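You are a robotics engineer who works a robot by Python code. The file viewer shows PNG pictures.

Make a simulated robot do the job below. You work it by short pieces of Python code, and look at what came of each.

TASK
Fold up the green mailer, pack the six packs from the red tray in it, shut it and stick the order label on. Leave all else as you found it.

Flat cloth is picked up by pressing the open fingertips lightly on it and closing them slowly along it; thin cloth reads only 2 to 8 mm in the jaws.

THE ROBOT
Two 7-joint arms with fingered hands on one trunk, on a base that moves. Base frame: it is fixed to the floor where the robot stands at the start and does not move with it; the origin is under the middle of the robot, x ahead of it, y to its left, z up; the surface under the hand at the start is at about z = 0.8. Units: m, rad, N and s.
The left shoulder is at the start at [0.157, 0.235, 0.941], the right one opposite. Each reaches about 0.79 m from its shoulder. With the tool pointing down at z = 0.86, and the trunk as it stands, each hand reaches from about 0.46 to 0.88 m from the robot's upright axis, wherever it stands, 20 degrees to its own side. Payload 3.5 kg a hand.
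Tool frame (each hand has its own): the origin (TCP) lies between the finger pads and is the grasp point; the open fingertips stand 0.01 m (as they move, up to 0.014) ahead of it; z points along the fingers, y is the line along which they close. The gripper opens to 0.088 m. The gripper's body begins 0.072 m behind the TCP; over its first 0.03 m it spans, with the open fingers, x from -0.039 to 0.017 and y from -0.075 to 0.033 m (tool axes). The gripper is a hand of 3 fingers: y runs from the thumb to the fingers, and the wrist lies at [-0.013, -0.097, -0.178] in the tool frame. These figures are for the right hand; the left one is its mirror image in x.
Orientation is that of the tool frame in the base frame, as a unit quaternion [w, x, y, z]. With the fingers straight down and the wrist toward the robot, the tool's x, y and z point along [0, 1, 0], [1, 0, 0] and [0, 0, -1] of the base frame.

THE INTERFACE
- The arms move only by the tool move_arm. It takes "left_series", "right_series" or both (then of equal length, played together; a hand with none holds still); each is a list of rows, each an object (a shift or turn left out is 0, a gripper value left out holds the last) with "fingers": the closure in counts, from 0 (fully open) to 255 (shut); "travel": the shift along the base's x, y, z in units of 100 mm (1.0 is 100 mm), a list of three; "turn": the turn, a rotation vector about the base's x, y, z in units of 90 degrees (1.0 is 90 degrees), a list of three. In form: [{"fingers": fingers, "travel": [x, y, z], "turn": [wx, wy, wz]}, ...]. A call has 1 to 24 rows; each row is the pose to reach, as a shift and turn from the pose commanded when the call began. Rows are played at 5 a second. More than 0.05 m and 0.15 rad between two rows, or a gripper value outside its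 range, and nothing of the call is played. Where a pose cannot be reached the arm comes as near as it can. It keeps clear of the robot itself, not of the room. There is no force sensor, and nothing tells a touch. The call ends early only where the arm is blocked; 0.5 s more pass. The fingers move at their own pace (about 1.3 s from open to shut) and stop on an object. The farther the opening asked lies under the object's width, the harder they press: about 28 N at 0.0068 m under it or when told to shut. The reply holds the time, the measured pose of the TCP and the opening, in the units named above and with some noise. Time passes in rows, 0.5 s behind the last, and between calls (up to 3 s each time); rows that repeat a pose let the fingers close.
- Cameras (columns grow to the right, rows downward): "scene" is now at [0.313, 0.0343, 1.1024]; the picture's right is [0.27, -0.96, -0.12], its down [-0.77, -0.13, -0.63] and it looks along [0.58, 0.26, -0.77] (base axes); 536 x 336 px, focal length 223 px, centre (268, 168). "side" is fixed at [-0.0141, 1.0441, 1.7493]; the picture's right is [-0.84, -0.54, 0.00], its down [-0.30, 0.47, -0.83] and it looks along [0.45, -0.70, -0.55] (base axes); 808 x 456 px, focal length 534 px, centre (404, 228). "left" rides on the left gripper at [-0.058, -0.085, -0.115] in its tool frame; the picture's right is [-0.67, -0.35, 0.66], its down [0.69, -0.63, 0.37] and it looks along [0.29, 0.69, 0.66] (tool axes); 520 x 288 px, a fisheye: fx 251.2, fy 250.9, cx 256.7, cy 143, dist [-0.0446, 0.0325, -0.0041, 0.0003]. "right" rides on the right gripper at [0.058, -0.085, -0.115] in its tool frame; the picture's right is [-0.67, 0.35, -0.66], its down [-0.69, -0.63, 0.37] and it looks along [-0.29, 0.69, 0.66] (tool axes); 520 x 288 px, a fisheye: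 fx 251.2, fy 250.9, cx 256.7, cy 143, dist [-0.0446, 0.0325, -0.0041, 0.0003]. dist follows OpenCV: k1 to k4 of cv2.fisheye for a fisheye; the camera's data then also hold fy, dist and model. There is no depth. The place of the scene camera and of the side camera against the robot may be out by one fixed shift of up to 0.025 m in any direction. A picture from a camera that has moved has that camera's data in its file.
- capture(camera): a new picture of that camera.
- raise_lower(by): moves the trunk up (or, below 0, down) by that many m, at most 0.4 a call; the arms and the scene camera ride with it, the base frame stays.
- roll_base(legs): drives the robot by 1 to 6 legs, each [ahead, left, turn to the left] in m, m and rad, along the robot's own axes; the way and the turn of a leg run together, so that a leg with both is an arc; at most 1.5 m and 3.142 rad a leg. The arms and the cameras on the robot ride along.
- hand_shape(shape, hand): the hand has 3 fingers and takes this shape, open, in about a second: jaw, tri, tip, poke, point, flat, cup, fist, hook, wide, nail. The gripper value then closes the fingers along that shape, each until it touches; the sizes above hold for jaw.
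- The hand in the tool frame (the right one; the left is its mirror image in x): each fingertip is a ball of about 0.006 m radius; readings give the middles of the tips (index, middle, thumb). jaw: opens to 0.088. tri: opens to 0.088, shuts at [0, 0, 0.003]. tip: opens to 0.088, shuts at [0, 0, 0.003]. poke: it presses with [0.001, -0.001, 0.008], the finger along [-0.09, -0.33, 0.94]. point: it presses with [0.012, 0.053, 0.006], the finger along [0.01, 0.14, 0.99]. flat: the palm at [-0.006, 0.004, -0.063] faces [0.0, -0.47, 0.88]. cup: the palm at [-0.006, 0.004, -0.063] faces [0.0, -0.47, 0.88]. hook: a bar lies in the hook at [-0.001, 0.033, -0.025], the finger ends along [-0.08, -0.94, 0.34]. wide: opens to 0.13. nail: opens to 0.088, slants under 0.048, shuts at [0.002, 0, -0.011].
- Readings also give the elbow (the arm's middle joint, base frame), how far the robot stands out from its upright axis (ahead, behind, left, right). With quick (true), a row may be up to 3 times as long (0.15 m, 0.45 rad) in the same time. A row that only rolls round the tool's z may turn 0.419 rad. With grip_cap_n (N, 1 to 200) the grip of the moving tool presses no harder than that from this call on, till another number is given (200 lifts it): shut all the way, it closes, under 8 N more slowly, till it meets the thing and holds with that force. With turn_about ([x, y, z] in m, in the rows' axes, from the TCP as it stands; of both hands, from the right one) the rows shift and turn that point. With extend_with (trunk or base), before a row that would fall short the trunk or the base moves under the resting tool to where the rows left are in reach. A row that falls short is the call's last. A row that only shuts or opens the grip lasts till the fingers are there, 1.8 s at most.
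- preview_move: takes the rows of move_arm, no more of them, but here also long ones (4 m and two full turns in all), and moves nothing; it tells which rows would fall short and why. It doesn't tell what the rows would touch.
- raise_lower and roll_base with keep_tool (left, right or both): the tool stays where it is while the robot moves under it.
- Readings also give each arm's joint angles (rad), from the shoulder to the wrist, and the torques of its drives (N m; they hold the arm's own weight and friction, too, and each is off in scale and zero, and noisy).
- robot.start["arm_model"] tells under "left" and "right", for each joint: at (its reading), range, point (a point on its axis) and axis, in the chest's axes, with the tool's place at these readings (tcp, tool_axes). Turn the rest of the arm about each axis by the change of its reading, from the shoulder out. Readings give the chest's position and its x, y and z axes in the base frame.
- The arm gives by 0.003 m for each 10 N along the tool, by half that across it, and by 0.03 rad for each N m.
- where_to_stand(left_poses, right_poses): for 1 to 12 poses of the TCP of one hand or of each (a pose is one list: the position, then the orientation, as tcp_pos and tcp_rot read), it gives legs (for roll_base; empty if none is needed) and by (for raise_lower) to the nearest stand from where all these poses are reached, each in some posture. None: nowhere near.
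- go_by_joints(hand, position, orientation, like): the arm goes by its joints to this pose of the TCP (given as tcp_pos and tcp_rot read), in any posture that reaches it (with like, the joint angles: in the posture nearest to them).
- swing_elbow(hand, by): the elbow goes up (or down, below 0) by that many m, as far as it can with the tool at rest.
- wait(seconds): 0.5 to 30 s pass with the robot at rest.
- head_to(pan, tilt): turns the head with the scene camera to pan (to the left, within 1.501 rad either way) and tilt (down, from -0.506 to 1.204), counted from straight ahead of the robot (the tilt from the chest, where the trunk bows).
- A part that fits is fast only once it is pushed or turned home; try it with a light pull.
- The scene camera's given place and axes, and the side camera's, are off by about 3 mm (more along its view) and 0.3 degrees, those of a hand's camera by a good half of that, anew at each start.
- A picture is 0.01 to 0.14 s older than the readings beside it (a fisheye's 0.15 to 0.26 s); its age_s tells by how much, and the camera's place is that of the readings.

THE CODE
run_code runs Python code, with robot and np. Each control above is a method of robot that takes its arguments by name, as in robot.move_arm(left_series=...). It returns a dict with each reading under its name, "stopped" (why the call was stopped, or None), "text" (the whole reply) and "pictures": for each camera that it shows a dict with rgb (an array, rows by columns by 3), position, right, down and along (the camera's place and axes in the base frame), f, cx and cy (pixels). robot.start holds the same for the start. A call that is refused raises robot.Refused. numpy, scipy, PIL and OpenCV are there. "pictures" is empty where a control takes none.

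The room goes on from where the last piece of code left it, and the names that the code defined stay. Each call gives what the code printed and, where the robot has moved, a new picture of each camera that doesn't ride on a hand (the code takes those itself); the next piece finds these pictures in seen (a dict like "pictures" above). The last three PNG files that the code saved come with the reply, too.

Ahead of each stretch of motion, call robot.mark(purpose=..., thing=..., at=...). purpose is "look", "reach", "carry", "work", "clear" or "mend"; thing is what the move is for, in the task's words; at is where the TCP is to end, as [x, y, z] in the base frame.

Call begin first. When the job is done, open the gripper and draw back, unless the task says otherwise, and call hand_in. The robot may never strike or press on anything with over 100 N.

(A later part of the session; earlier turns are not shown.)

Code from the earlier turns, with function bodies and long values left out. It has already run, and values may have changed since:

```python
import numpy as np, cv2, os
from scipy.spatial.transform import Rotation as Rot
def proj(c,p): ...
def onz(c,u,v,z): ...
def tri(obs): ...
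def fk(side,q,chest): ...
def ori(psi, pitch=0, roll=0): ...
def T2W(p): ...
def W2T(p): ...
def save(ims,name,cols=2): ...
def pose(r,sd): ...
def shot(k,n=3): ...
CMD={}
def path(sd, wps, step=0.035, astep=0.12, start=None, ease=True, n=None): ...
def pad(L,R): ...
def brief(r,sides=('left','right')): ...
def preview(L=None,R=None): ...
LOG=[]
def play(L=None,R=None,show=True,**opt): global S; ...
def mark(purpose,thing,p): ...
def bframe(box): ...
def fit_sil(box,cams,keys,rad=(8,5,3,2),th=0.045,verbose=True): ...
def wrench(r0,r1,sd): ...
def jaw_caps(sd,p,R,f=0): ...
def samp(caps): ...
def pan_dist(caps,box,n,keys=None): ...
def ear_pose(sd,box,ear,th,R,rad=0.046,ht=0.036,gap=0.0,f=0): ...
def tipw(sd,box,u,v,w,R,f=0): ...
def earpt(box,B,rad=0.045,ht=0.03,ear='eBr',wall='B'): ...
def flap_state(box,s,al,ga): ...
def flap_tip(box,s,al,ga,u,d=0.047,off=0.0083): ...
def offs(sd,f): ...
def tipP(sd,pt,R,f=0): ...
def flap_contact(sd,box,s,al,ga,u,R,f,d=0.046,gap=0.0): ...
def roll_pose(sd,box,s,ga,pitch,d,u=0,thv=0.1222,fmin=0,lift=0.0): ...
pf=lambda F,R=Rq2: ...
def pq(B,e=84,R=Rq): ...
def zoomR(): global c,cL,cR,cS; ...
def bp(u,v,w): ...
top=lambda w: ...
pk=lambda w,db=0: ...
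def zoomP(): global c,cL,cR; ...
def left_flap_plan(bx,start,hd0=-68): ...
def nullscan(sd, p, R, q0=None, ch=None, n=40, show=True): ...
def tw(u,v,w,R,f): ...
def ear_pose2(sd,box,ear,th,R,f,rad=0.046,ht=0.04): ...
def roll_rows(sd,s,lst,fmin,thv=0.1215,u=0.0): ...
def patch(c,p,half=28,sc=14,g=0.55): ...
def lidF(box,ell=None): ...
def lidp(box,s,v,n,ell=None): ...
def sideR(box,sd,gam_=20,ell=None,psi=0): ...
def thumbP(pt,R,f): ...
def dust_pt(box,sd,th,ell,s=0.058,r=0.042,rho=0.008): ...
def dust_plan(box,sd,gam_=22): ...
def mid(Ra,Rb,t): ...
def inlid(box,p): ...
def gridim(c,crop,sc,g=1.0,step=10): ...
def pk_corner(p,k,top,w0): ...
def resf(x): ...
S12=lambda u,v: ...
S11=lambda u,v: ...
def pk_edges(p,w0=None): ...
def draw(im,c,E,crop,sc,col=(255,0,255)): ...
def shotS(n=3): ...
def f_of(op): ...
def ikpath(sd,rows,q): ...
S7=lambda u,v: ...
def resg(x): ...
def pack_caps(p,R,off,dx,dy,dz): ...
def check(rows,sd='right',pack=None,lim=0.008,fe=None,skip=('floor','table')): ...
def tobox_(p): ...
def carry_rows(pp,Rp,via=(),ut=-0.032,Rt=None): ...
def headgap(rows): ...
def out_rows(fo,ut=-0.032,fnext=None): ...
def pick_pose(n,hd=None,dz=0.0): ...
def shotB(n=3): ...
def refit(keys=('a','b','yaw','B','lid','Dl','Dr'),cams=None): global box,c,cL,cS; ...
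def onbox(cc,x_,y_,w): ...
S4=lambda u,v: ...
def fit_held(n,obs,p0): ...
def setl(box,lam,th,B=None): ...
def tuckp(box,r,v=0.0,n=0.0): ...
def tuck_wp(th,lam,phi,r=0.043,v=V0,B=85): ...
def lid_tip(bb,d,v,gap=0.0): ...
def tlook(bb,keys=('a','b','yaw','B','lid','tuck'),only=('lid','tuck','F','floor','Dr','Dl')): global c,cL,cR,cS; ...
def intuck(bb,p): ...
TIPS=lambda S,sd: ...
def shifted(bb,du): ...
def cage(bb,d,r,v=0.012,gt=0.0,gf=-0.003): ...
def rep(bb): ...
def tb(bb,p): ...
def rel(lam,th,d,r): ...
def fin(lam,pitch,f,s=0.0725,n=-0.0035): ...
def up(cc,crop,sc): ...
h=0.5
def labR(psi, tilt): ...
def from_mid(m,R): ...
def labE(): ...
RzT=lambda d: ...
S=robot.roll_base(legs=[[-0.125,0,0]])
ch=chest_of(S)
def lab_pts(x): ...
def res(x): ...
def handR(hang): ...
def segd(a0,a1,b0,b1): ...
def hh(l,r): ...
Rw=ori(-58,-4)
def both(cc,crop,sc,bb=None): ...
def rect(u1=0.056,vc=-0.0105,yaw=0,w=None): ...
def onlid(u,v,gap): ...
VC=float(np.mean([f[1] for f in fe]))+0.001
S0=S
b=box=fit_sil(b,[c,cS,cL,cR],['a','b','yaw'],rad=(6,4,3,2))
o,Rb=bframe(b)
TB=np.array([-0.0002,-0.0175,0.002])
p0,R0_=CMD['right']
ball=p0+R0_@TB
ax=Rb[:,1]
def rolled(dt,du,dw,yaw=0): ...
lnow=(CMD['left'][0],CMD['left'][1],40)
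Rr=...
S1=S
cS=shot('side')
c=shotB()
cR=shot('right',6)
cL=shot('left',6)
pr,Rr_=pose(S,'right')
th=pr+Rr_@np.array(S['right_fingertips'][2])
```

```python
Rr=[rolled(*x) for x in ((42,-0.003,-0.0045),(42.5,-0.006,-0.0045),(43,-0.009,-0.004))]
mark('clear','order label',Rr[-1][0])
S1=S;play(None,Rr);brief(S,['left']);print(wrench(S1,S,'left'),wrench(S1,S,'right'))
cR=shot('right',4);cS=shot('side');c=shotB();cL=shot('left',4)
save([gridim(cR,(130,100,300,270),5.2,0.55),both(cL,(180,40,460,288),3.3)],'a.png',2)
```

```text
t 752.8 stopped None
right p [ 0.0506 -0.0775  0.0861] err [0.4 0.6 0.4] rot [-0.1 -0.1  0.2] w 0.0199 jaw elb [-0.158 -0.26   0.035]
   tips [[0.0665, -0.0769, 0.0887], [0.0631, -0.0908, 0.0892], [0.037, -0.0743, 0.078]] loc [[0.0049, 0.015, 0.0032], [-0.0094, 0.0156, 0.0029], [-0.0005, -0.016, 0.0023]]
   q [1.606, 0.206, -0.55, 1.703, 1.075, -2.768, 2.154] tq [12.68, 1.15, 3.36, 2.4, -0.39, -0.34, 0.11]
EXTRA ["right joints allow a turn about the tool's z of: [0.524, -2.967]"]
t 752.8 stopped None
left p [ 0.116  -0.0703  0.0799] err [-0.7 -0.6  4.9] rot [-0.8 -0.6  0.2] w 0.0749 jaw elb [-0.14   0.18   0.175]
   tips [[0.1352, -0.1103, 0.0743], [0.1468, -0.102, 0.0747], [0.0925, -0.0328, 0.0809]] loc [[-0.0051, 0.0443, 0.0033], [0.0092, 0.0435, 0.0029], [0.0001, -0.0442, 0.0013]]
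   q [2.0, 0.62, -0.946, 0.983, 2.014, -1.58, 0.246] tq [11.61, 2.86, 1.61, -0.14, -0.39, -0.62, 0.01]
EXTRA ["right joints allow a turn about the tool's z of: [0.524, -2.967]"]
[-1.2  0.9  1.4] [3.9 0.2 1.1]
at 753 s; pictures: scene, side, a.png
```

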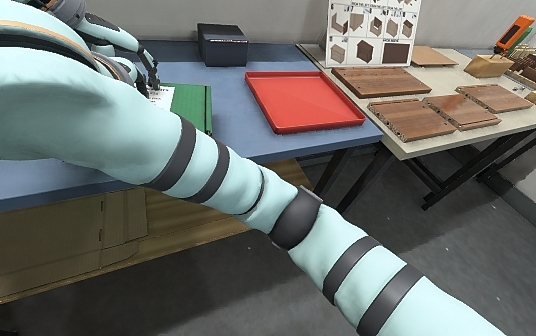

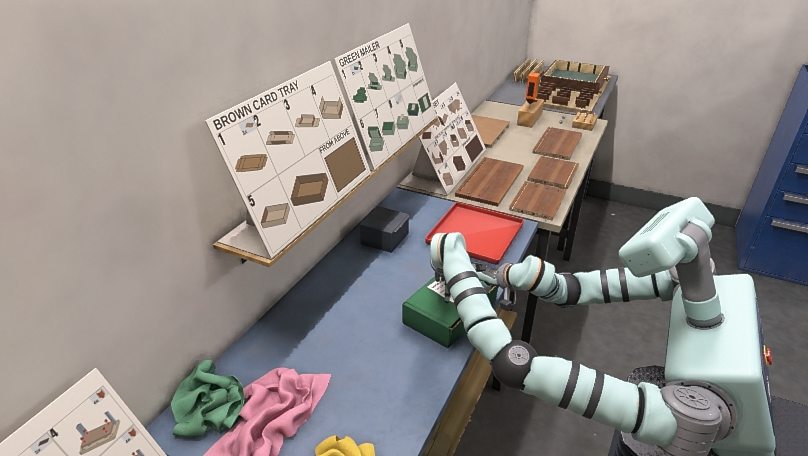

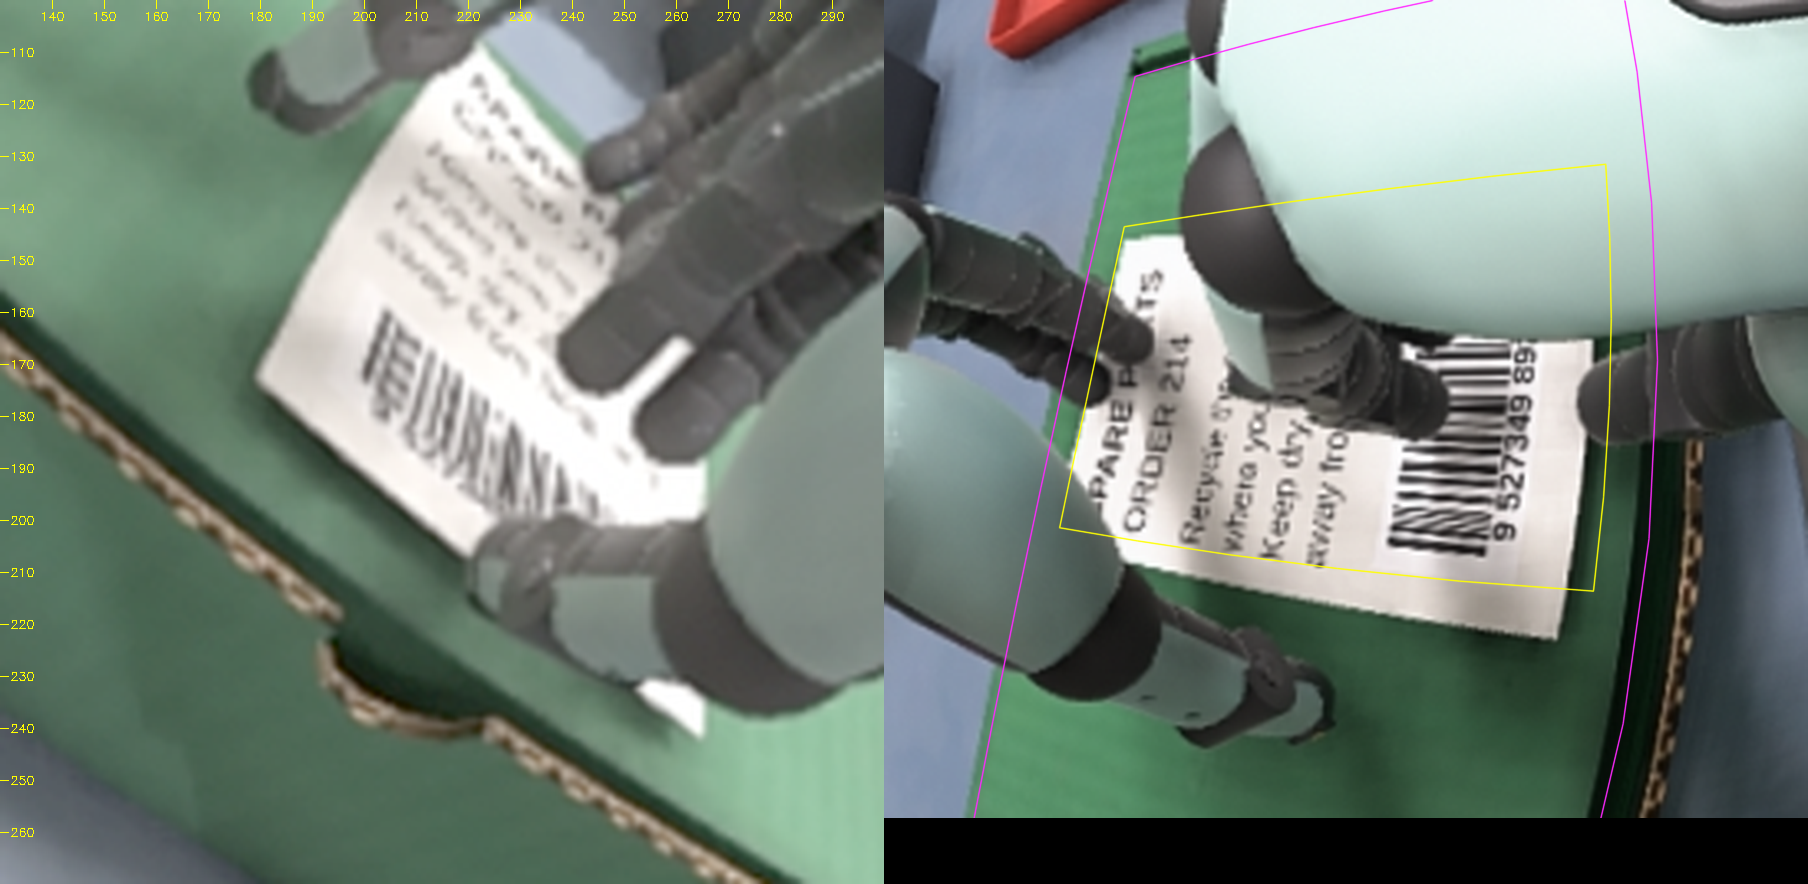

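```python
b=box=fit_sil(b,[c,cS,cL,cR],['a','b','yaw','lid','F'],rad=(6,4,3,2));o,Rb=bframe(b);print('lam',180-b['B']-b['lid'])
O={'nL':[(cR,179,172.5),(cL,180+(1557-884)/3.3,40+639/3.3)]}
for k,o_ in O.items():
    p,e=tri([(c_,u-h,v-h) for c_,u,v in o_]);print(k,tb(b,W2T(p)).round(4),np.round(np.array(e)*1000,1))
print('fR',tb(b,W2T(onz(cL,180+(1125-884)/3.3-h,40+240/3.3-h,0.8685))).round(4),'fL',tb(b,W2T(onz(cR,221.5-h,107-h,0.8685))).round(4),'nR',tb(b,W2T(onz(cR,265-h,242-h,0.871))).round(4))
pl,Rl=pose(S,'left');print('left tips',[tb(b,pl+Rl@np.array(t)).round(4) for t in S['left_fingertips']])
Rs=RzT(b['yaw']+12)@labR(0,35);p0,R0_=CMD['right']
ftip=np.array([-0.0094,0.0156,0.0029]);itip=np.array([0.0049,0.015,0.0032])
ps=bp(-0.0735-0.0068,-0.028,0.051)-Rs@ftip;print('stop',tb(b,ps).round(4),tb(b,ps+Rs@itip).round(4))
Rr=path('right',[(bp(-0.075,-0.013,0.087),mid(R0_,Rs,0.45),200,0.015),(bp(-0.099,-0.022,0.07),mid(R0_,Rs,0.85),200,0.015),(ps+Rb@np.array([-0.005,0,0.003]),Rs,200,0.014),(ps,Rs,200,0.006)])
print(len(Rr));check(Rr,'right',lim=0.008)
q,s=ikpath('right',Rr,np.array(S['right_joint angles']));print(s,W2T(fk('right',q,ch)[2][3]).round(3))
print({k:np.round(v[0],3).tolist() for k,v in jaw_caps('right',*Rr[-1]).items()})
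for v in (-0.04,-0.013,0.014):
    l=(tipP('left',onlid(-0.05,v,0),Rw,40),Rw,40);print(v,hh(l,Rr[-1]));check([l],'left',lim=0.008)
x_=preview(None,Rr)
```

```text
{'a': 0.1005, 'b': -0.0835, 'yaw': -11.7632, 'lid': -236.7635, 'F': 86.2553} 365 med 0.44
lam 325.7635382569101
nL [-0.0551  0.0323  0.0638] [0.1 0.1]
fR [ 0.0543 -0.0481  0.0671] fL [0.0601 0.0252 0.0671] nR [-0.0651 -0.0395  0.0696]
left tips [array([ 0.0394, -0.0192,  0.0729]), array([ 0.0492, -0.0087,  0.0734]), array([-0.0181,  0.0479,  0.0795])]
stop [-0.0933 -0.0212  0.0385] [-0.0834 -0.014   0.049 ]
9
0 [ 0.046 -0.078  0.086] th2-F:6
1 [ 0.037 -0.079  0.087] th2-F:4
2 [ 0.026 -0.081  0.087] th2-F:7
5 [-0.001 -0.085  0.06 ] i2-F:7 m2-F:4
6 [-0.    -0.084  0.045] i2-F:7 m2-F:4
7 [ 0.002 -0.085  0.04 ] i2-F:5 m2-F:1
8 [ 0.005 -0.085  0.04 ] i2-F:3 m2-F:-1
margin 0.15 j6 elbow 0.033 err 0.0002 q [ 1.57  0.63 -1.24  2.14  0.44 -2.26  2.28] [-0.157 -0.383  0.045]
{'wrist': [-0.197, -0.099, 0.063], 'palm': [-0.111, -0.098, 0.066], 'cam': [-0.147, -0.028, 0.036], 'i1': [-0.043, -0.075, 0.098], 'i2': [-0.005, -0.077, 0.085], 'm1': [-0.041, -0.097, 0.099], 'm2': [-0.003, -0.095, 0.087], 'th1': [-0.081, -0.086, 0.066], 'th2': [-0.052, -0.085, 0.034]}
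-0.04 (np.float64(0.0066278977922580185), 'th1', 'i2')
0 [ 0.036 -0.081  0.012] i2-lid:2 m2-lid:-4 th1-F:-0 th2-F:5
-0.013 (np.float64(0.021025090207395257), 'i1', 'm2')
0 [ 0.041 -0.054  0.012] i2-lid:2 m2-lid:-4 th1-F:-0 th2-F:5
0.014 (np.float64(0.029585413399095206), 'i1', 'i2')
0 [ 0.047 -0.028  0.012] i2-lid:2 m2-lid:-4 th1-F:-0 th2-F:5
PREVIEW 9 every row is in reach
right fingertips at the last pose, as now bent (base frame): [[0.382, 0.093, 0.851], [0.384, 0.079, 0.851], [0.364, 0.086, 0.826]]
at 753 s; pictures: scene, side
```

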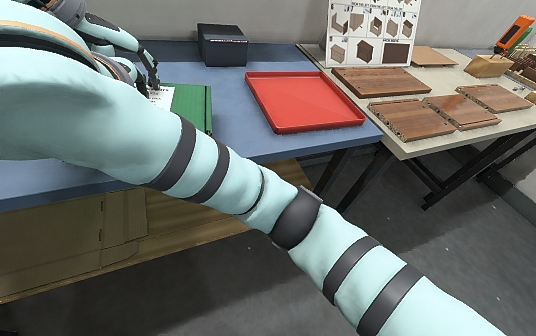

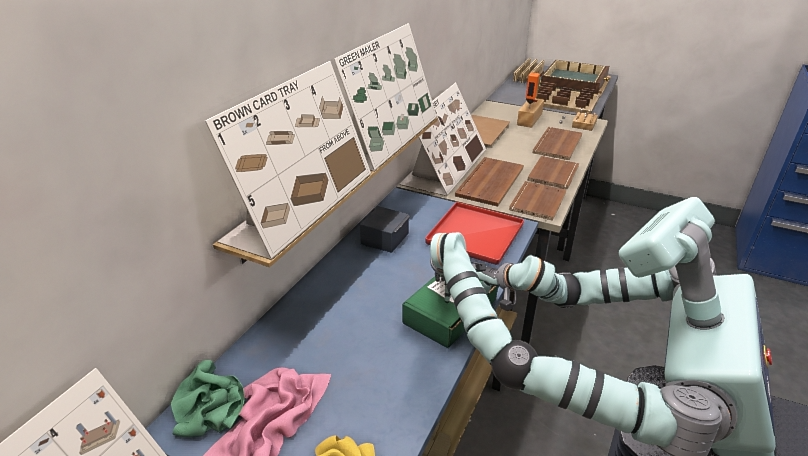

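```python
b=setl(dict(b,F=87.5),-1.5,92,91)
b=box=fit_sil(b,[c,cS,cL,cR],['a','b','yaw'],rad=(5,4,3,2));o,Rb=bframe(b)
Rs=RzT(b['yaw']+12)@labR(0,35)
ps=bp(-0.0735-0.0068,-0.024,0.048)-Rs@ftip
Rr=path('right',[(bp(-0.075,-0.011,0.088),mid(R0_,Rs,0.45),200,0.015),(bp(-0.100,-0.018,0.07),mid(R0_,Rs,0.85),200,0.015),(ps+Rb@np.array([-0.006,0,0.003]),Rs,200,0.014),(ps,Rs,200,0.006)])
check(Rr,'right',lim=0.005);print('thumb w',(ps+Rs@TB).round(4))
def lane(u,dv): return -0.0105+(0.056-u)*0.043+dv
def lp_(u,dv,gap): return (tipP('left',onlid(u,lane(u,dv),gap),Rw,40),Rw,40)
for dv in (-0.027,0,0.027):
    l=lp_(-0.05,dv,0);print(dv,hh(l,Rr[-1]));check([l],'left',lim=0.008)
    print(ikpath('left',path('left',[lp_(0.047,dv,0)]),np.array(S['left_joint angles']))[1])
print(tb(b,tipP('left',np.zeros(3),Rw,40)*0+CMD['left'][0]+Rw@offs('left',40)).round(4),tb(b,onlid(0.044,-0.014,0)).round(4))
save([both(cR,(60,80,330,288),3.5),both(cL,(180,40,460,288),3.3)],'a.png',2)
```

```text
{'a': 0.1004, 'b': -0.0834, 'yaw': -11.7915} 366 med 0.44
1 [ 0.037 -0.078  0.088] th2-F:5
7 [ 0.003 -0.08   0.037] m2-F:3
8 [ 0.006 -0.081  0.037] i2-F:4 m2-F:0
thumb w [-0.0029 -0.0813  0.0214]
-0.027 (np.float64(0.019647214902735986), 'th2', 'i1')
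0 [ 0.021 -0.071  0.077] i2-lid:-0 m2-lid:-1
margin 0.86 j5 elbow 0.180 err 0.0000 q [ 2.03  0.55 -0.96  0.9   2.   -1.58  0.24]
0 (np.float64(0.020735545547308214), 'i2', 'm2')
0 [ 0.027 -0.044  0.077] i2-lid:-0 m2-lid:-1
margin 0.84 j5 elbow 0.177 err 0.0000 q [ 2.    0.6  -0.95  0.92  2.02 -1.6   0.21]
0.027 (np.float64(0.029802563106790303), 'i2', 'i2')
0 [ 0.032 -0.018  0.077] i2-lid:-0 m2-lid:-1
margin 0.82 j5 elbow 0.176 err 0.0000 q [ 1.98  0.65 -0.93  0.92  2.05 -1.62  0.17]
[ 0.044  -0.0125  0.0681] [ 0.0449 -0.014   0.0722]
at 753 s; pictures: a.png
```

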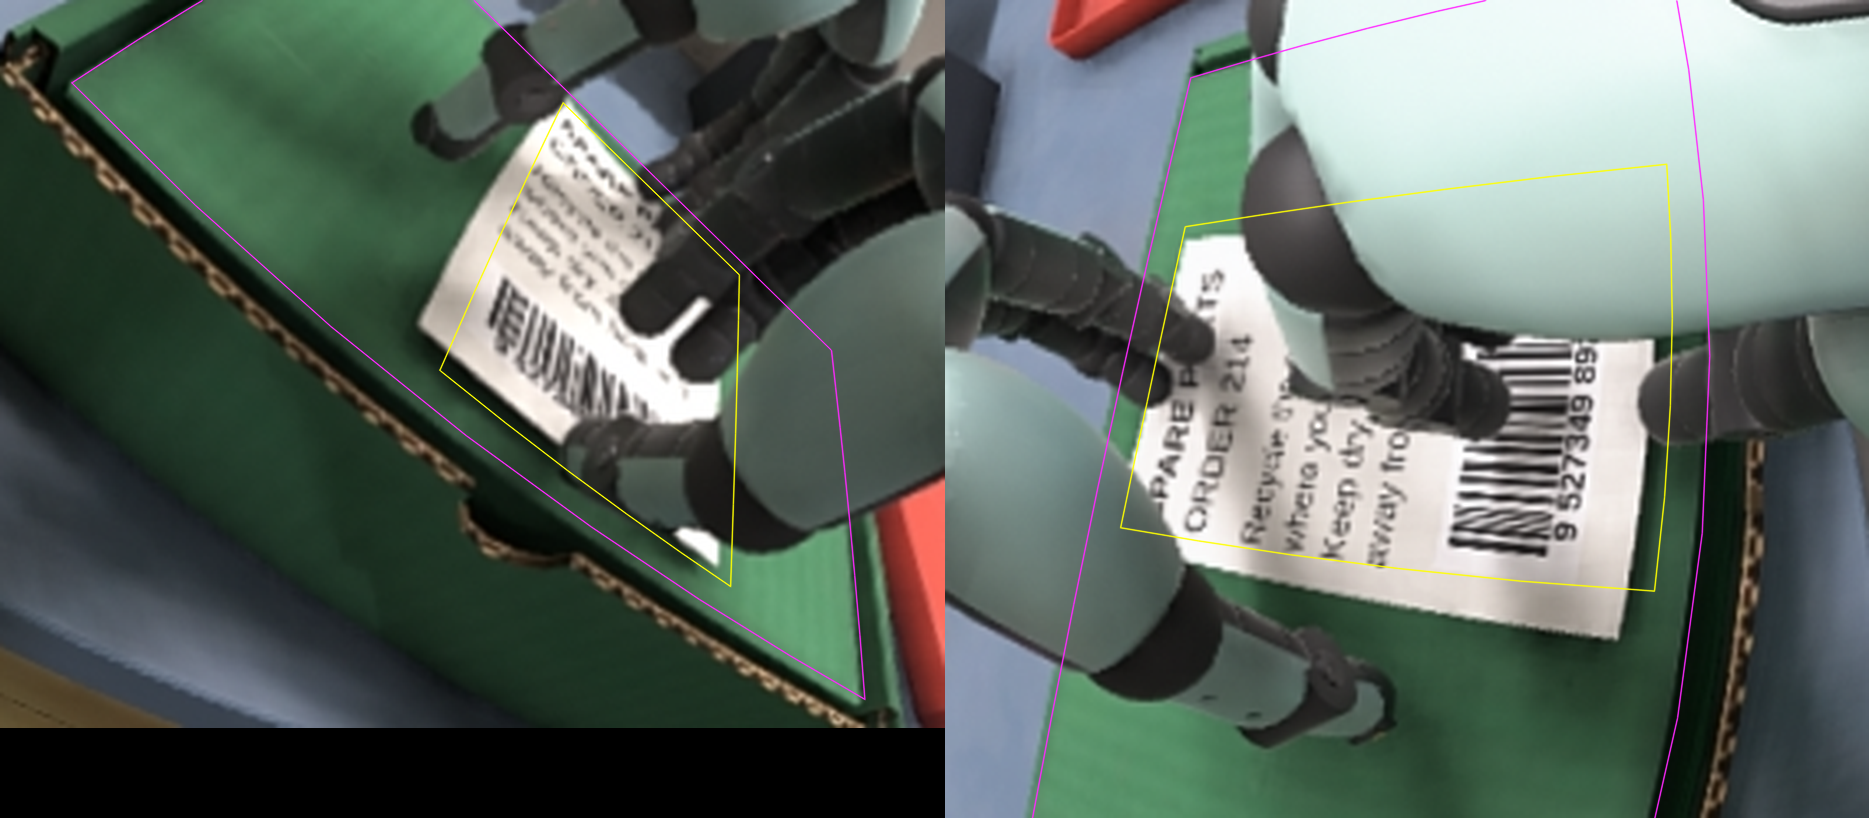

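```python
mark('reach','green mailer',Rr[-1][0])
play(None,Rr)
L=[lp_(u,dv,g) for u,dv,g in ((0.041,-0.0025,-0.003),(0.034,-0.002,-0.0025),(0.026,-0.001,-0.0025),(0.017,0,-0.0025))]
mark('work','order label',L[-1][0])
S1=S;play(L,None);brief(S,['right']);print(wrench(S1,S,'left'),wrench(S1,S,'right'))
cR=shot('right',4);cS=shot('side');c=shotB();cL=shot('left',4)
b=box=fit_sil(b,[c,cS,cL],['a','b','yaw'],rad=(5,4,3,2));o,Rb=bframe(b)
E=rect(0.056,-0.0105,-2.5)
save([both(cL,(130,40,460,288),3.0),both(c,(40,40,260,170),4.2)],'a.png',2)
```

```text
t 755.1 stopped None
right p [ 0.0035 -0.0819  0.0382] err [-2.  -0.9  1.3] rot [-0.3 -0.1 -0.2] w 0.0199 jaw elb [-0.161 -0.377  0.043]
   tips [[0.0147, -0.077, 0.0486], [0.0148, -0.0913, 0.0494], [-0.0038, -0.0825, 0.0238]] loc [[0.0049, 0.015, 0.0032], [-0.0094, 0.0156, 0.0029], [-0.0005, -0.016, 0.0023]]
   q [1.567, 0.623, -1.232, 2.147, 0.445, -2.278, 2.272] tq [11.08, 2.44, 4.9, 0.97, -0.35, -0.54, 0.04]
EXTRA ["right joints allow a turn about the tool's z of: [1.396, -2.094]"]
t 756.4 stopped None
left p [ 0.0903 -0.0625  0.0791] err [-1.6 -1.8  3.2] rot [-0.5 -0.4  0.2] w 0.0738 jaw elb [-0.144  0.213  0.173]
   tips [[0.1095, -0.1025, 0.0732], [0.1208, -0.0938, 0.0736], [0.0669, -0.025, 0.0804]] loc [[-0.0051, 0.0443, 0.0033], [0.0091, 0.043, 0.003], [0.0001, -0.0442, 0.0013]]
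   q [1.962, 0.712, -0.951, 1.187, 2.016, -1.581, 0.361] tq [13.7, 3.23, 3.14, 0.9, 0.21, -0.37, 0.1]
EXTRA ["left joints allow a turn about the tool's z of: [0.698, -2.094]"]
t 756.4 stopped None
right p [ 0.004  -0.0819  0.038 ] err [-1.5 -0.8  1.1] rot [-0.3 -0.1 -0.2] w 0.0198 jaw elb [-0.161 -0.377  0.043]
   tips [[0.0152, -0.077, 0.0484], [0.0153, -0.0912, 0.0492], [-0.0033, -0.0825, 0.0236]] loc [[0.0049, 0.015, 0.0032], [-0.0094, 0.0156, 0.0029], [-0.0005, -0.016, 0.0023]]
   q [1.567, 0.623, -1.23, 2.149, 0.445, -2.278, 2.272] tq [12.03, 2.82, 5.01, 0.52, -0.58, -0.55, -0.01]
EXTRA ["left joints allow a turn about the tool's z of: [0.698, -2.094]"]
[ 3.1 -0.9 -3.9] [-2.4 -0.9 -0.9]
{'a': 0.1, 'b': -0.0829, 'yaw': -11.9795} 484 med 0.45
at 756 s; pictures: scene, side, a.png
```

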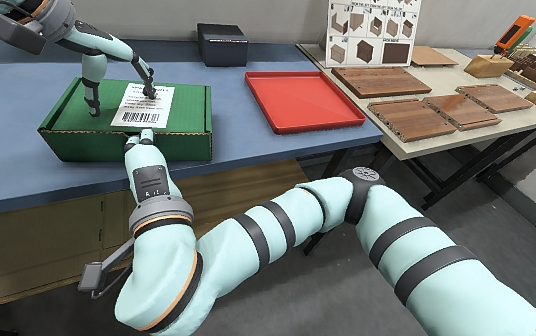

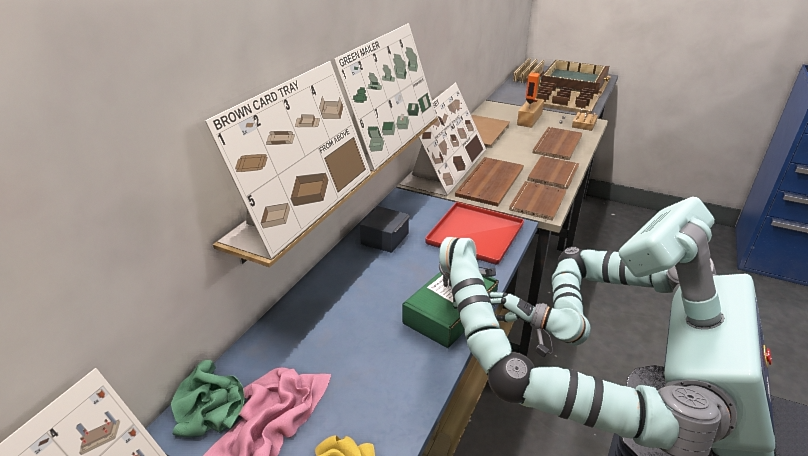

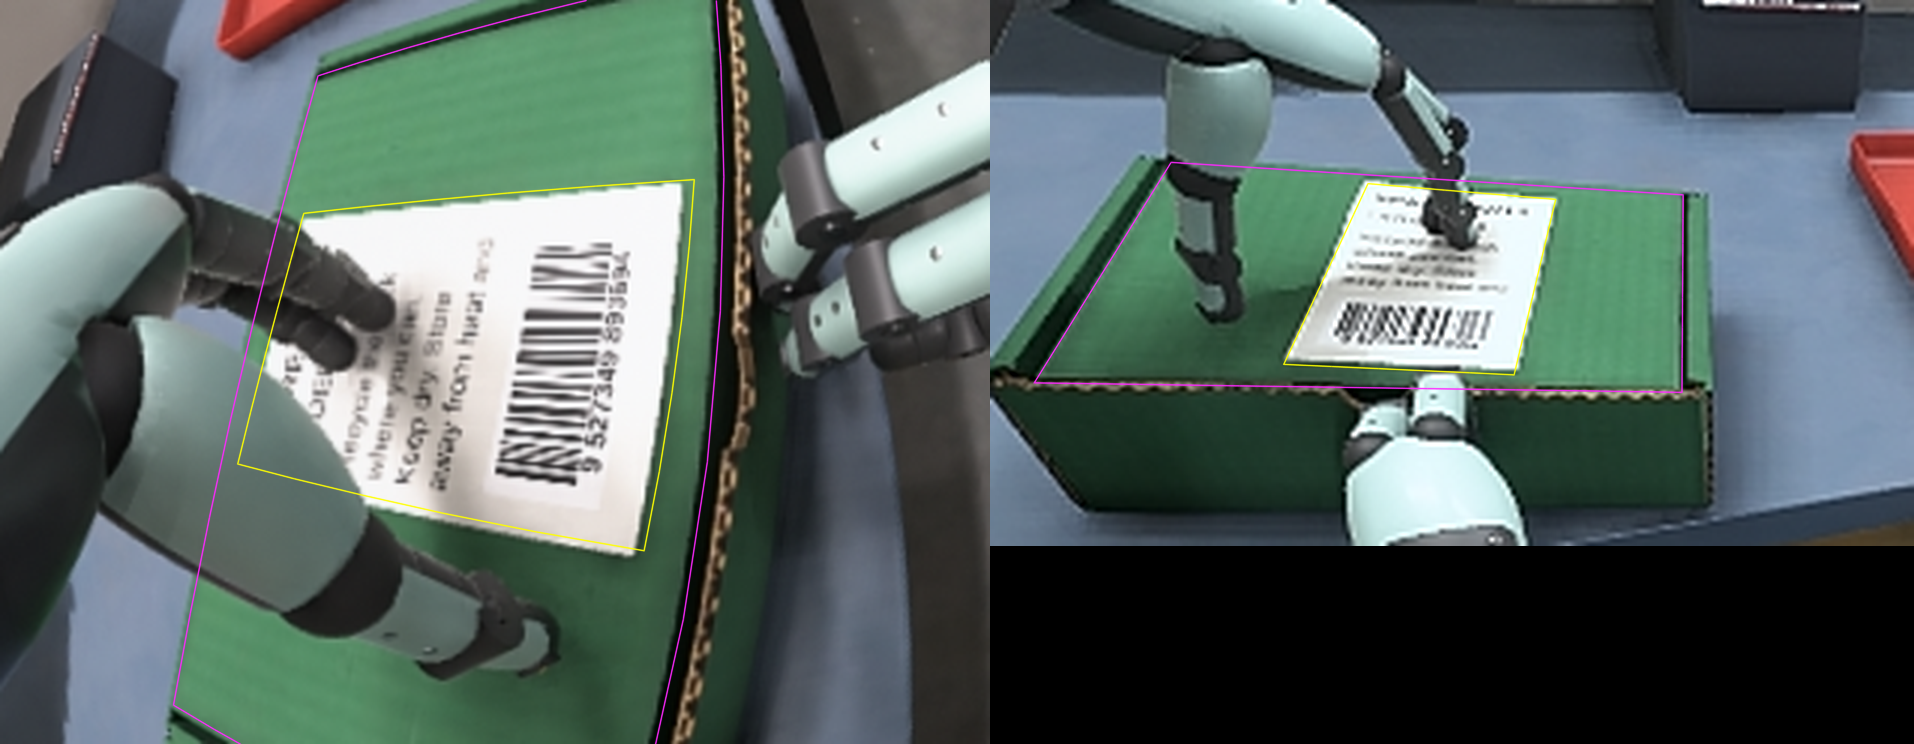

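```python
L=[lp_(u,0,g) for u,g in ((0.009,-0.003),(-0.001,-0.0035),(-0.011,-0.0035),(-0.021,-0.004),(-0.031,-0.004),(-0.040,-0.0045),(-0.046,-0.0045),(-0.048,-0.0045))]
mark('work','order label',L[-1][0])
play(L,None);brief(S,['right']);print(wrench(S0,S,'left'))
cR=shot('right',4);cS=shot('side');c=shotB();cL=shot('left',4)
b=box=fit_sil(b,[c,cS,cL],['a','b','yaw'],rad=(5,4,3,2));o,Rb=bframe(b)
E=rect(0.056,-0.0105,-2.5)
save([both(cL,(100,40,430,288),3.0),both(c,(40,40,260,170),4.2)],'a.png',2)
```

```text
t 758.5 stopped None
left p [ 0.0281 -0.0444  0.0779] err [-0.5 -0.3  5.7] rot [-0.8 -0.6  0.3] w 0.0745 jaw elb [-0.16   0.268  0.171]
   tips [[0.0473, -0.0844, 0.0723], [0.0591, -0.076, 0.072], [0.0045, -0.007, 0.0789]] loc [[-0.0051, 0.0443, 0.0033], [0.0093, 0.0435, 0.0036], [0.0001, -0.0442, 0.0013]]
   q [1.897, 0.892, -0.949, 1.576, 2.014, -1.557, 0.571] tq [10.46, 2.23, 2.21, 0.31, 0.52, -0.51, 0.0]
EXTRA ["left joints allow a turn about the tool's z of: [1.222, -2.269]"]
t 758.5 stopped None
right p [ 0.003  -0.0813  0.0379] err [-2.5 -0.2  1. ] rot [-0.3 -0.1 -0.2] w 0.0198 jaw elb [-0.161 -0.377  0.043]
   tips [[0.0142, -0.0763, 0.0483], [0.0148, -0.0901, 0.0491], [-0.0043, -0.0818, 0.0235]] loc [[0.0049, 0.015, 0.0032], [-0.0089, 0.0159, 0.0033], [-0.0005, -0.016, 0.0023]]
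   q [1.567, 0.623, -1.232, 2.145, 0.445, -2.276, 2.272] tq [11.52, 3.52, 5.11, 1.23, -0.53, -0.44, 0.07]
EXTRA ["left joints allow a turn about the tool's z of: [1.222, -2.269]"]
[-2.   1.7 10.4]
{'a': 0.0992, 'b': -0.0826, 'yaw': -12.0941} 511 med 0.38
at 758 s; pictures: scene, side, a.png
```

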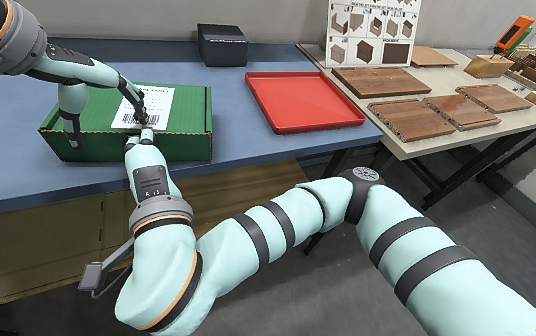

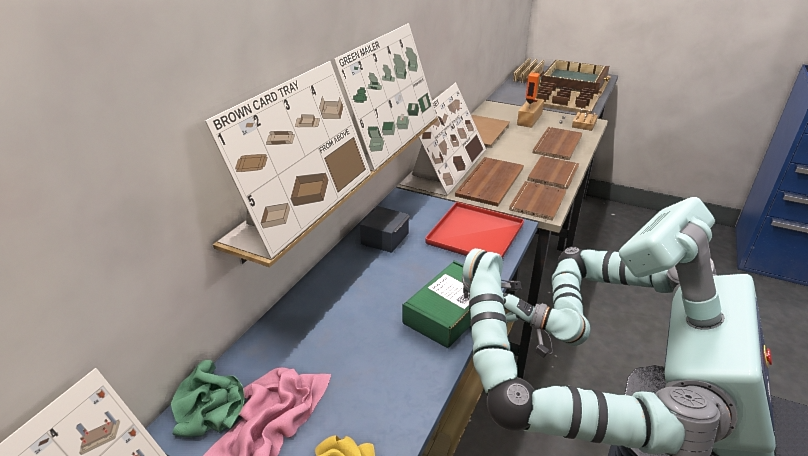

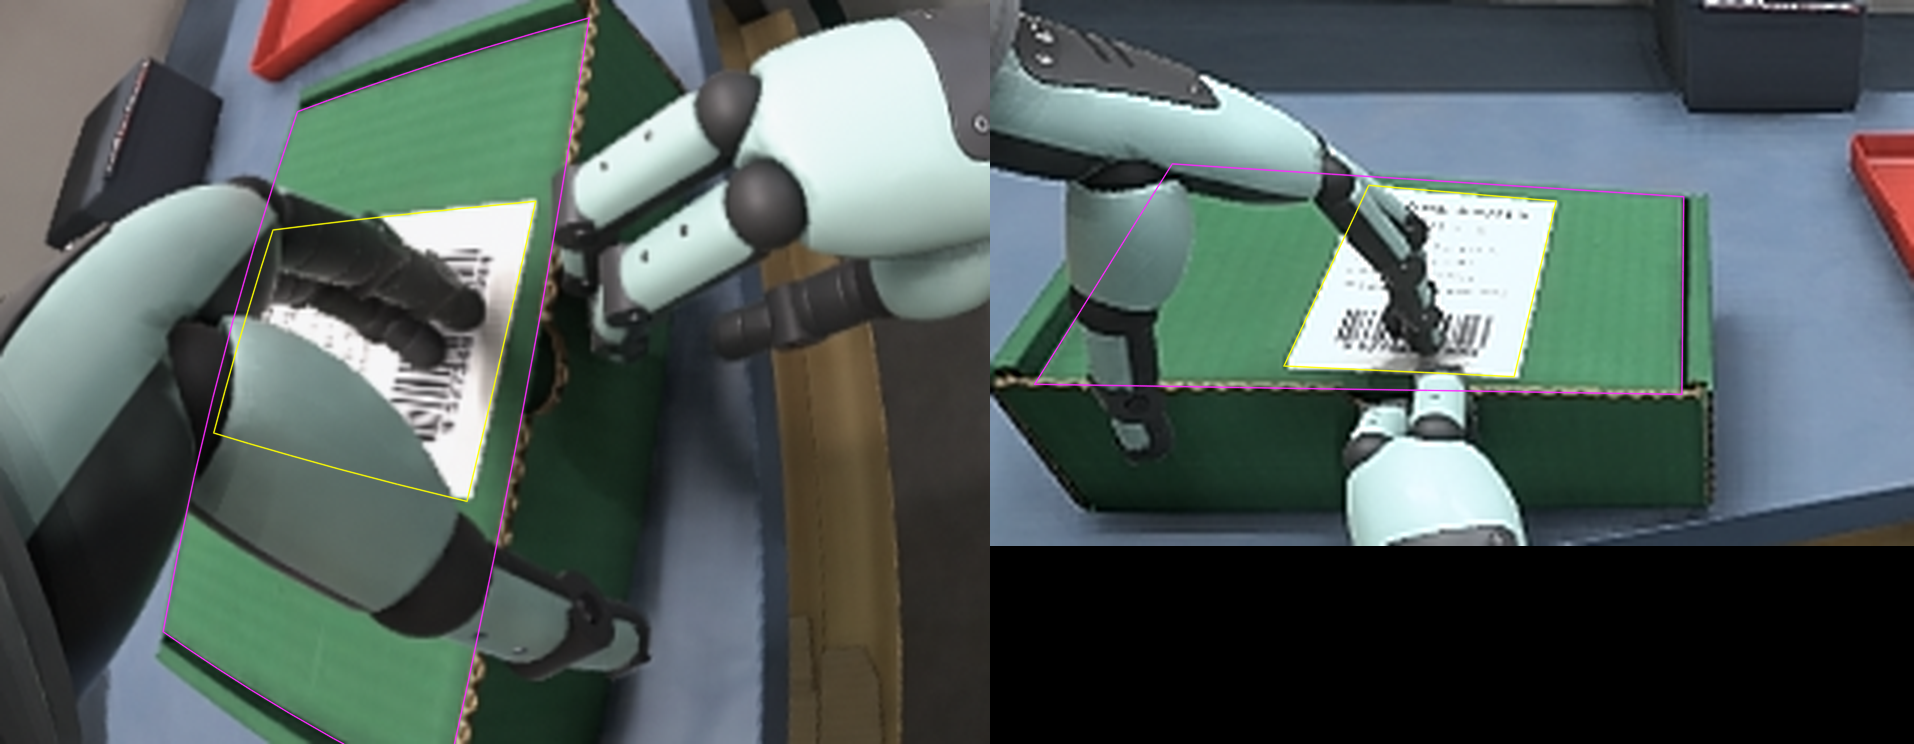

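```python
def stroke(dv,first):
    ret=path('left',[lp_(-0.04,first+(dv-first)*0.1,0.008)+(0.012,),lp_(0.01,first+(dv-first)*0.7,0.012)+(0.028,),lp_(0.045,dv,0.006)+(0.022,)],ease=False)
    return ret+[lp_(u,dv,g) for u,g in ((0.047,0.001),(0.047,-0.003),(0.043,-0.003),(0.032,-0.003),(0.019,-0.003),(0.005,-0.0035),(-0.009,-0.0035),(-0.023,-0.004),(-0.036,-0.004),(-0.045,-0.004),(-0.049,-0.004))]
L=stroke(-0.025,0);print(len(L),min(hh(l,(CMD['right'][0],CMD['right'][1],200))[0] for l in L))
mark('work','order label',L[-1][0])
play(L,None);brief(S,['right']);print(wrench(S0,S,'left'))
cR=shot('right',4);cS=shot('side');c=shotB();cL=shot('left',4)
b=box=fit_sil(b,[c,cS,cL],['a','b','yaw'],rad=(5,4,3,2));o,Rb=bframe(b)
E=rect(0.056,-0.0105,-2.5)
save([both(cL,(100,40,430,288),3.0),both(c,(40,40,260,170),4.2)],'a.png',2)
```

```text
16 0.017871622837028617
t 762.2 stopped None
left p [ 0.0192 -0.0697  0.0768] err [-2.3 -1.8  4.1] rot [-0.7 -0.5  0.3] w 0.0741 jaw elb [-0.148  0.249  0.172]
   tips [[0.0385, -0.1096, 0.0711], [0.0488, -0.1004, 0.0695], [-0.0043, -0.0323, 0.0779]] loc [[-0.0051, 0.0443, 0.0033], [0.0086, 0.0421, 0.005], [0.0001, -0.0442, 0.0013]]
   q [1.922, 0.836, -0.963, 1.573, 1.984, -1.56, 0.627] tq [11.23, 2.17, 2.36, 0.37, 0.59, -0.47, 0.01]
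EXTRA ["left joints allow a turn about the tool's z of: [1.222, -2.269]"]
t 762.2 stopped None
right p [ 0.0037 -0.0813  0.0378] err [-1.8 -0.2  0.9] rot [-0.2 -0.  -0.1] w 0.0196 jaw elb [-0.159 -0.377  0.043]
   tips [[0.0149, -0.0763, 0.0482], [0.0142, -0.0897, 0.0489], [-0.0036, -0.0818, 0.0234]] loc [[0.0049, 0.015, 0.0032], [-0.0085, 0.0151, 0.0023], [-0.0005, -0.016, 0.0023]]
   q [1.567, 0.625, -1.232, 2.145, 0.445, -2.274, 2.272] tq [11.21, 1.99, 4.85, 1.25, -0.53, -0.4, 0.05]
EXTRA ["left joints allow a turn about the tool's z of: [1.222, -2.269]"]
[-1.8  2.1  9.4]
{'a': 0.0996, 'b': -0.0826, 'yaw': -11.9539} 521 med 0.43
at 762 s; pictures: scene, side, a.png
```

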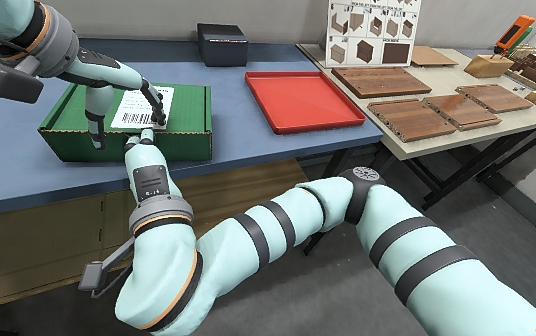

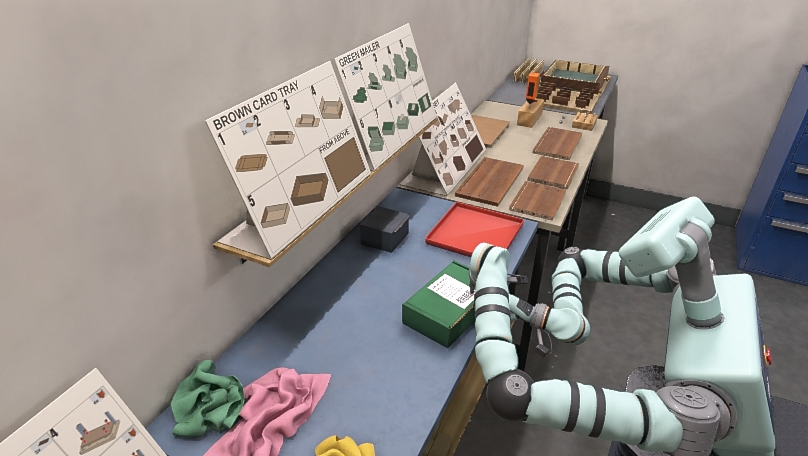

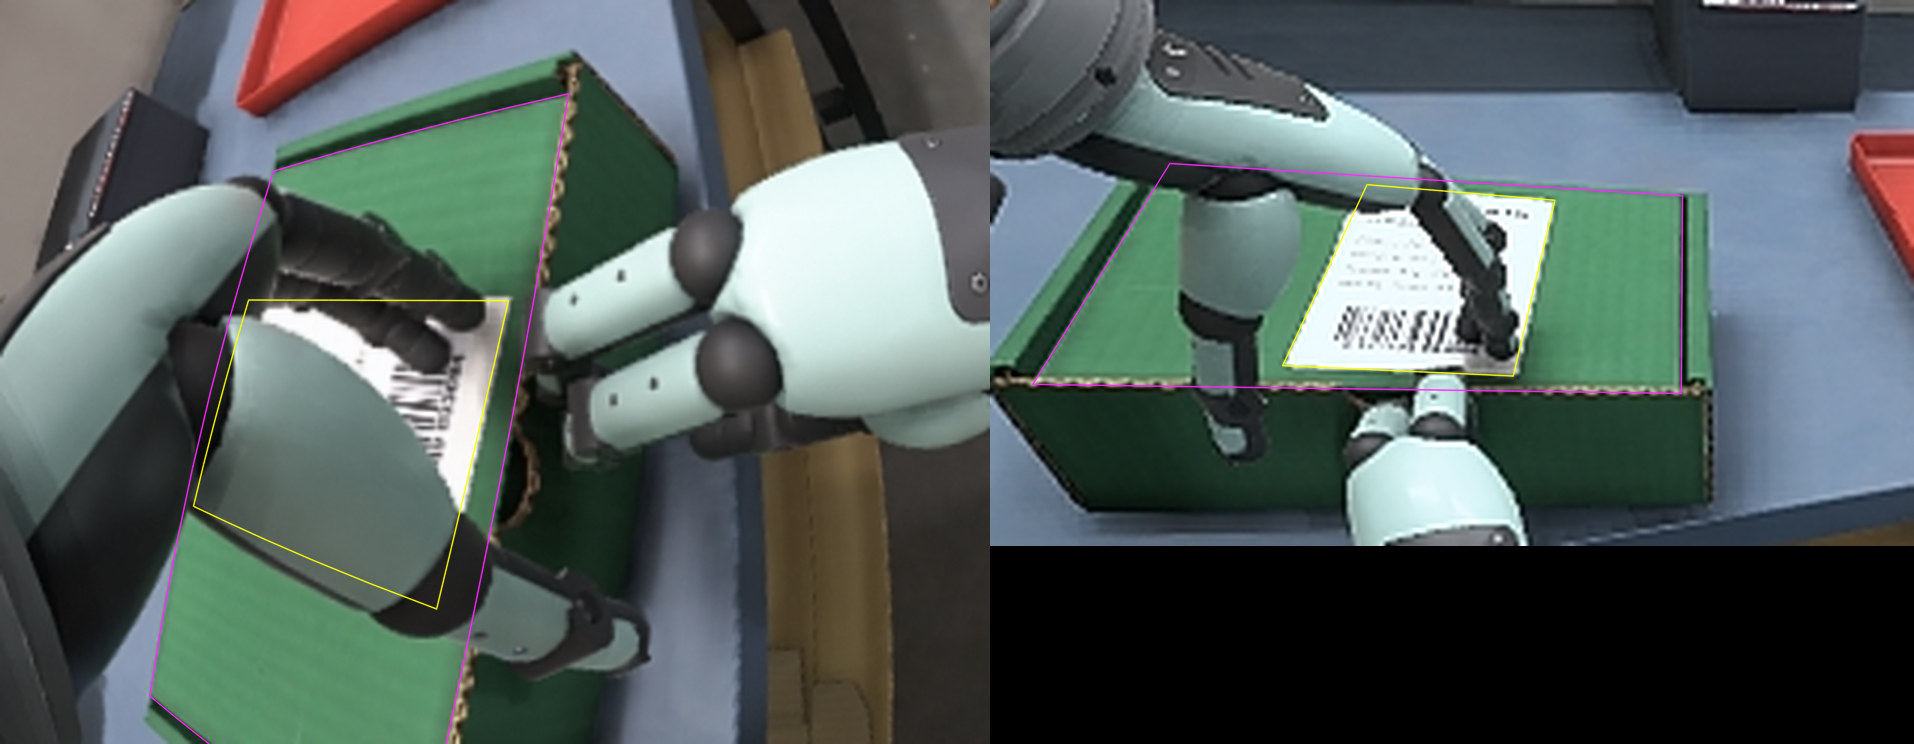

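```python
L=stroke(0.027,-0.025);print(len(L),min(hh(l,(CMD['right'][0],CMD['right'][1],200))[0] for l in L))
mark('work','order label',L[-1][0])
play(L,None);brief(S,['right']);print(wrench(S0,S,'left'))
cR=shot('right',4);cS=shot('side');c=shotB();cL=shot('left',4)
b=box=fit_sil(b,[c,cS,cL],['a','b','yaw'],rad=(5,4,3,2));o,Rb=bframe(b)
E=rect(0.056,-0.0105,-2.5)
save([both(cL,(100,40,430,288),3.0),both(c,(40,40,260,170),4.2)],'a.png',2)
pl,Rl=CMD['left'];p0,R0_=CMD['right']
Rle=ori(-40,5);Rre=RzT(15)@labR(0,45)
Lc=path('left',[(pl+[0,0.002,0.022],Rl,40,0.012),(np.array([0.005,0.05,0.145]),mid(Rl,Rle,0.5),15),(np.array([-0.02,0.13,0.17]),Rle,0)])
Rc=path('right',[(p0+Rb@np.array([-0.022,-0.003,0.006]),R0_,200,0.012),(np.array([-0.05,-0.15,0.09]),mid(R0_,Rre,0.5),130),(np.array([-0.04,-0.25,0.15]),Rre,0)])
(L2,R2),n=pad(Lc,Rc);print(n,min(hh(l,r)[0] for l,r in zip(L2,R2)),headgap(Rc));check(Lc,'left',lim=0.008);check(Rc,'right',lim=0.008)
print([round(float(jaw_caps('right',*r)['th2'][1][2]),3) for r in Rc])
print(ikpath('left',Lc,np.array(S['left_joint angles']))[1]);q,s=ikpath('right',Rc,np.array(S['right_joint angles']));print(s,W2T(fk('right',q,ch)[2][3]).round(3))
x_=preview(Lc,Rc)
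```

```text
17 0.02492040975105564
t 766.1 stopped None
left p [ 0.0315 -0.0174  0.0776] err [-1.3 -0.3  4.9] rot [-0.5 -0.4  0.3] w 0.0742 jaw elb [-0.165  0.284  0.169]
   tips [[0.0507, -0.0574, 0.0717], [0.0625, -0.0488, 0.072], [0.008, 0.02, 0.0789]] loc [[-0.0051, 0.0443, 0.0033], [0.0094, 0.0433, 0.0031], [0.0001, -0.0442, 0.0013]]
   q [1.869, 0.953, -0.93, 1.587, 2.049, -1.566, 0.52] tq [11.21, 3.23, 2.82, 0.68, 0.44, -0.39, 0.07]
EXTRA ["left joints allow a turn about the tool's z of: [1.047, -2.443]"]
t 766.1 stopped None
right p [ 0.0036 -0.0812  0.0377] err [-1.9 -0.1  0.8] rot [-0.2 -0.  -0.1] w 0.0197 jaw elb [-0.159 -0.377  0.043]
   tips [[0.0148, -0.0762, 0.0481], [0.0142, -0.0896, 0.0488], [-0.0037, -0.0817, 0.0233]] loc [[0.0049, 0.015, 0.0032], [-0.0085, 0.0151, 0.0023], [-0.0005, -0.016, 0.0023]]
   q [1.567, 0.623, -1.234, 2.145, 0.445, -2.272, 2.274] tq [11.11, 2.17, 4.96, 1.26, -0.58, -0.47, 0.09]
EXTRA ["left joints allow a turn about the tool's z of: [1.047, -2.443]"]
[-0.1 -0.6  8.1]
{'a': 0.0988, 'b': -0.0824, 'yaw': -11.7138} 498 med 0.53
9 0.03317485186573649 0.138
0 [ 0.033 -0.017  0.076] i2-lid:-0 m2-lid:-2
0 [ 0.001 -0.08   0.037] i2-F:6 m2-F:3
[0.024, 0.026, 0.032, 0.048, 0.067, 0.081, 0.096, 0.108, 0.114]
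margin 0.64 j4 elbow 0.167 err 0.0002 q [ 1.81  1.51 -0.76  1.88  2.22 -1.52  0.65]
margin 0.02 j4 elbow -0.032 err 0.0452 q [ 1.07  0.81  0.01  2.49  1.08 -1.88  1.27] [-0.243 -0.489 -0.019]
PREVIEW 9 right hand would fall short: row 6, 7, 8, 9 (row 6: joint 4 at its end (1 is at the shoulder); short by 0.033 m and 0.052 rad; another posture of the arm reaches the last pose; with extend_with the robot looks for a place from which the rows are in reach)
left fingertips at the last pose, as now bent (base frame): [[0.356, 0.268, 0.972], [0.363, 0.28, 0.972], [0.286, 0.32, 0.965]]
right fingertips at the last pose, as now bent (base frame): [[0.356, -0.073, 0.959], [0.361, -0.086, 0.959], [0.337, -0.086, 0.938]]
at 766 s; pictures: scene, side, a.png
```

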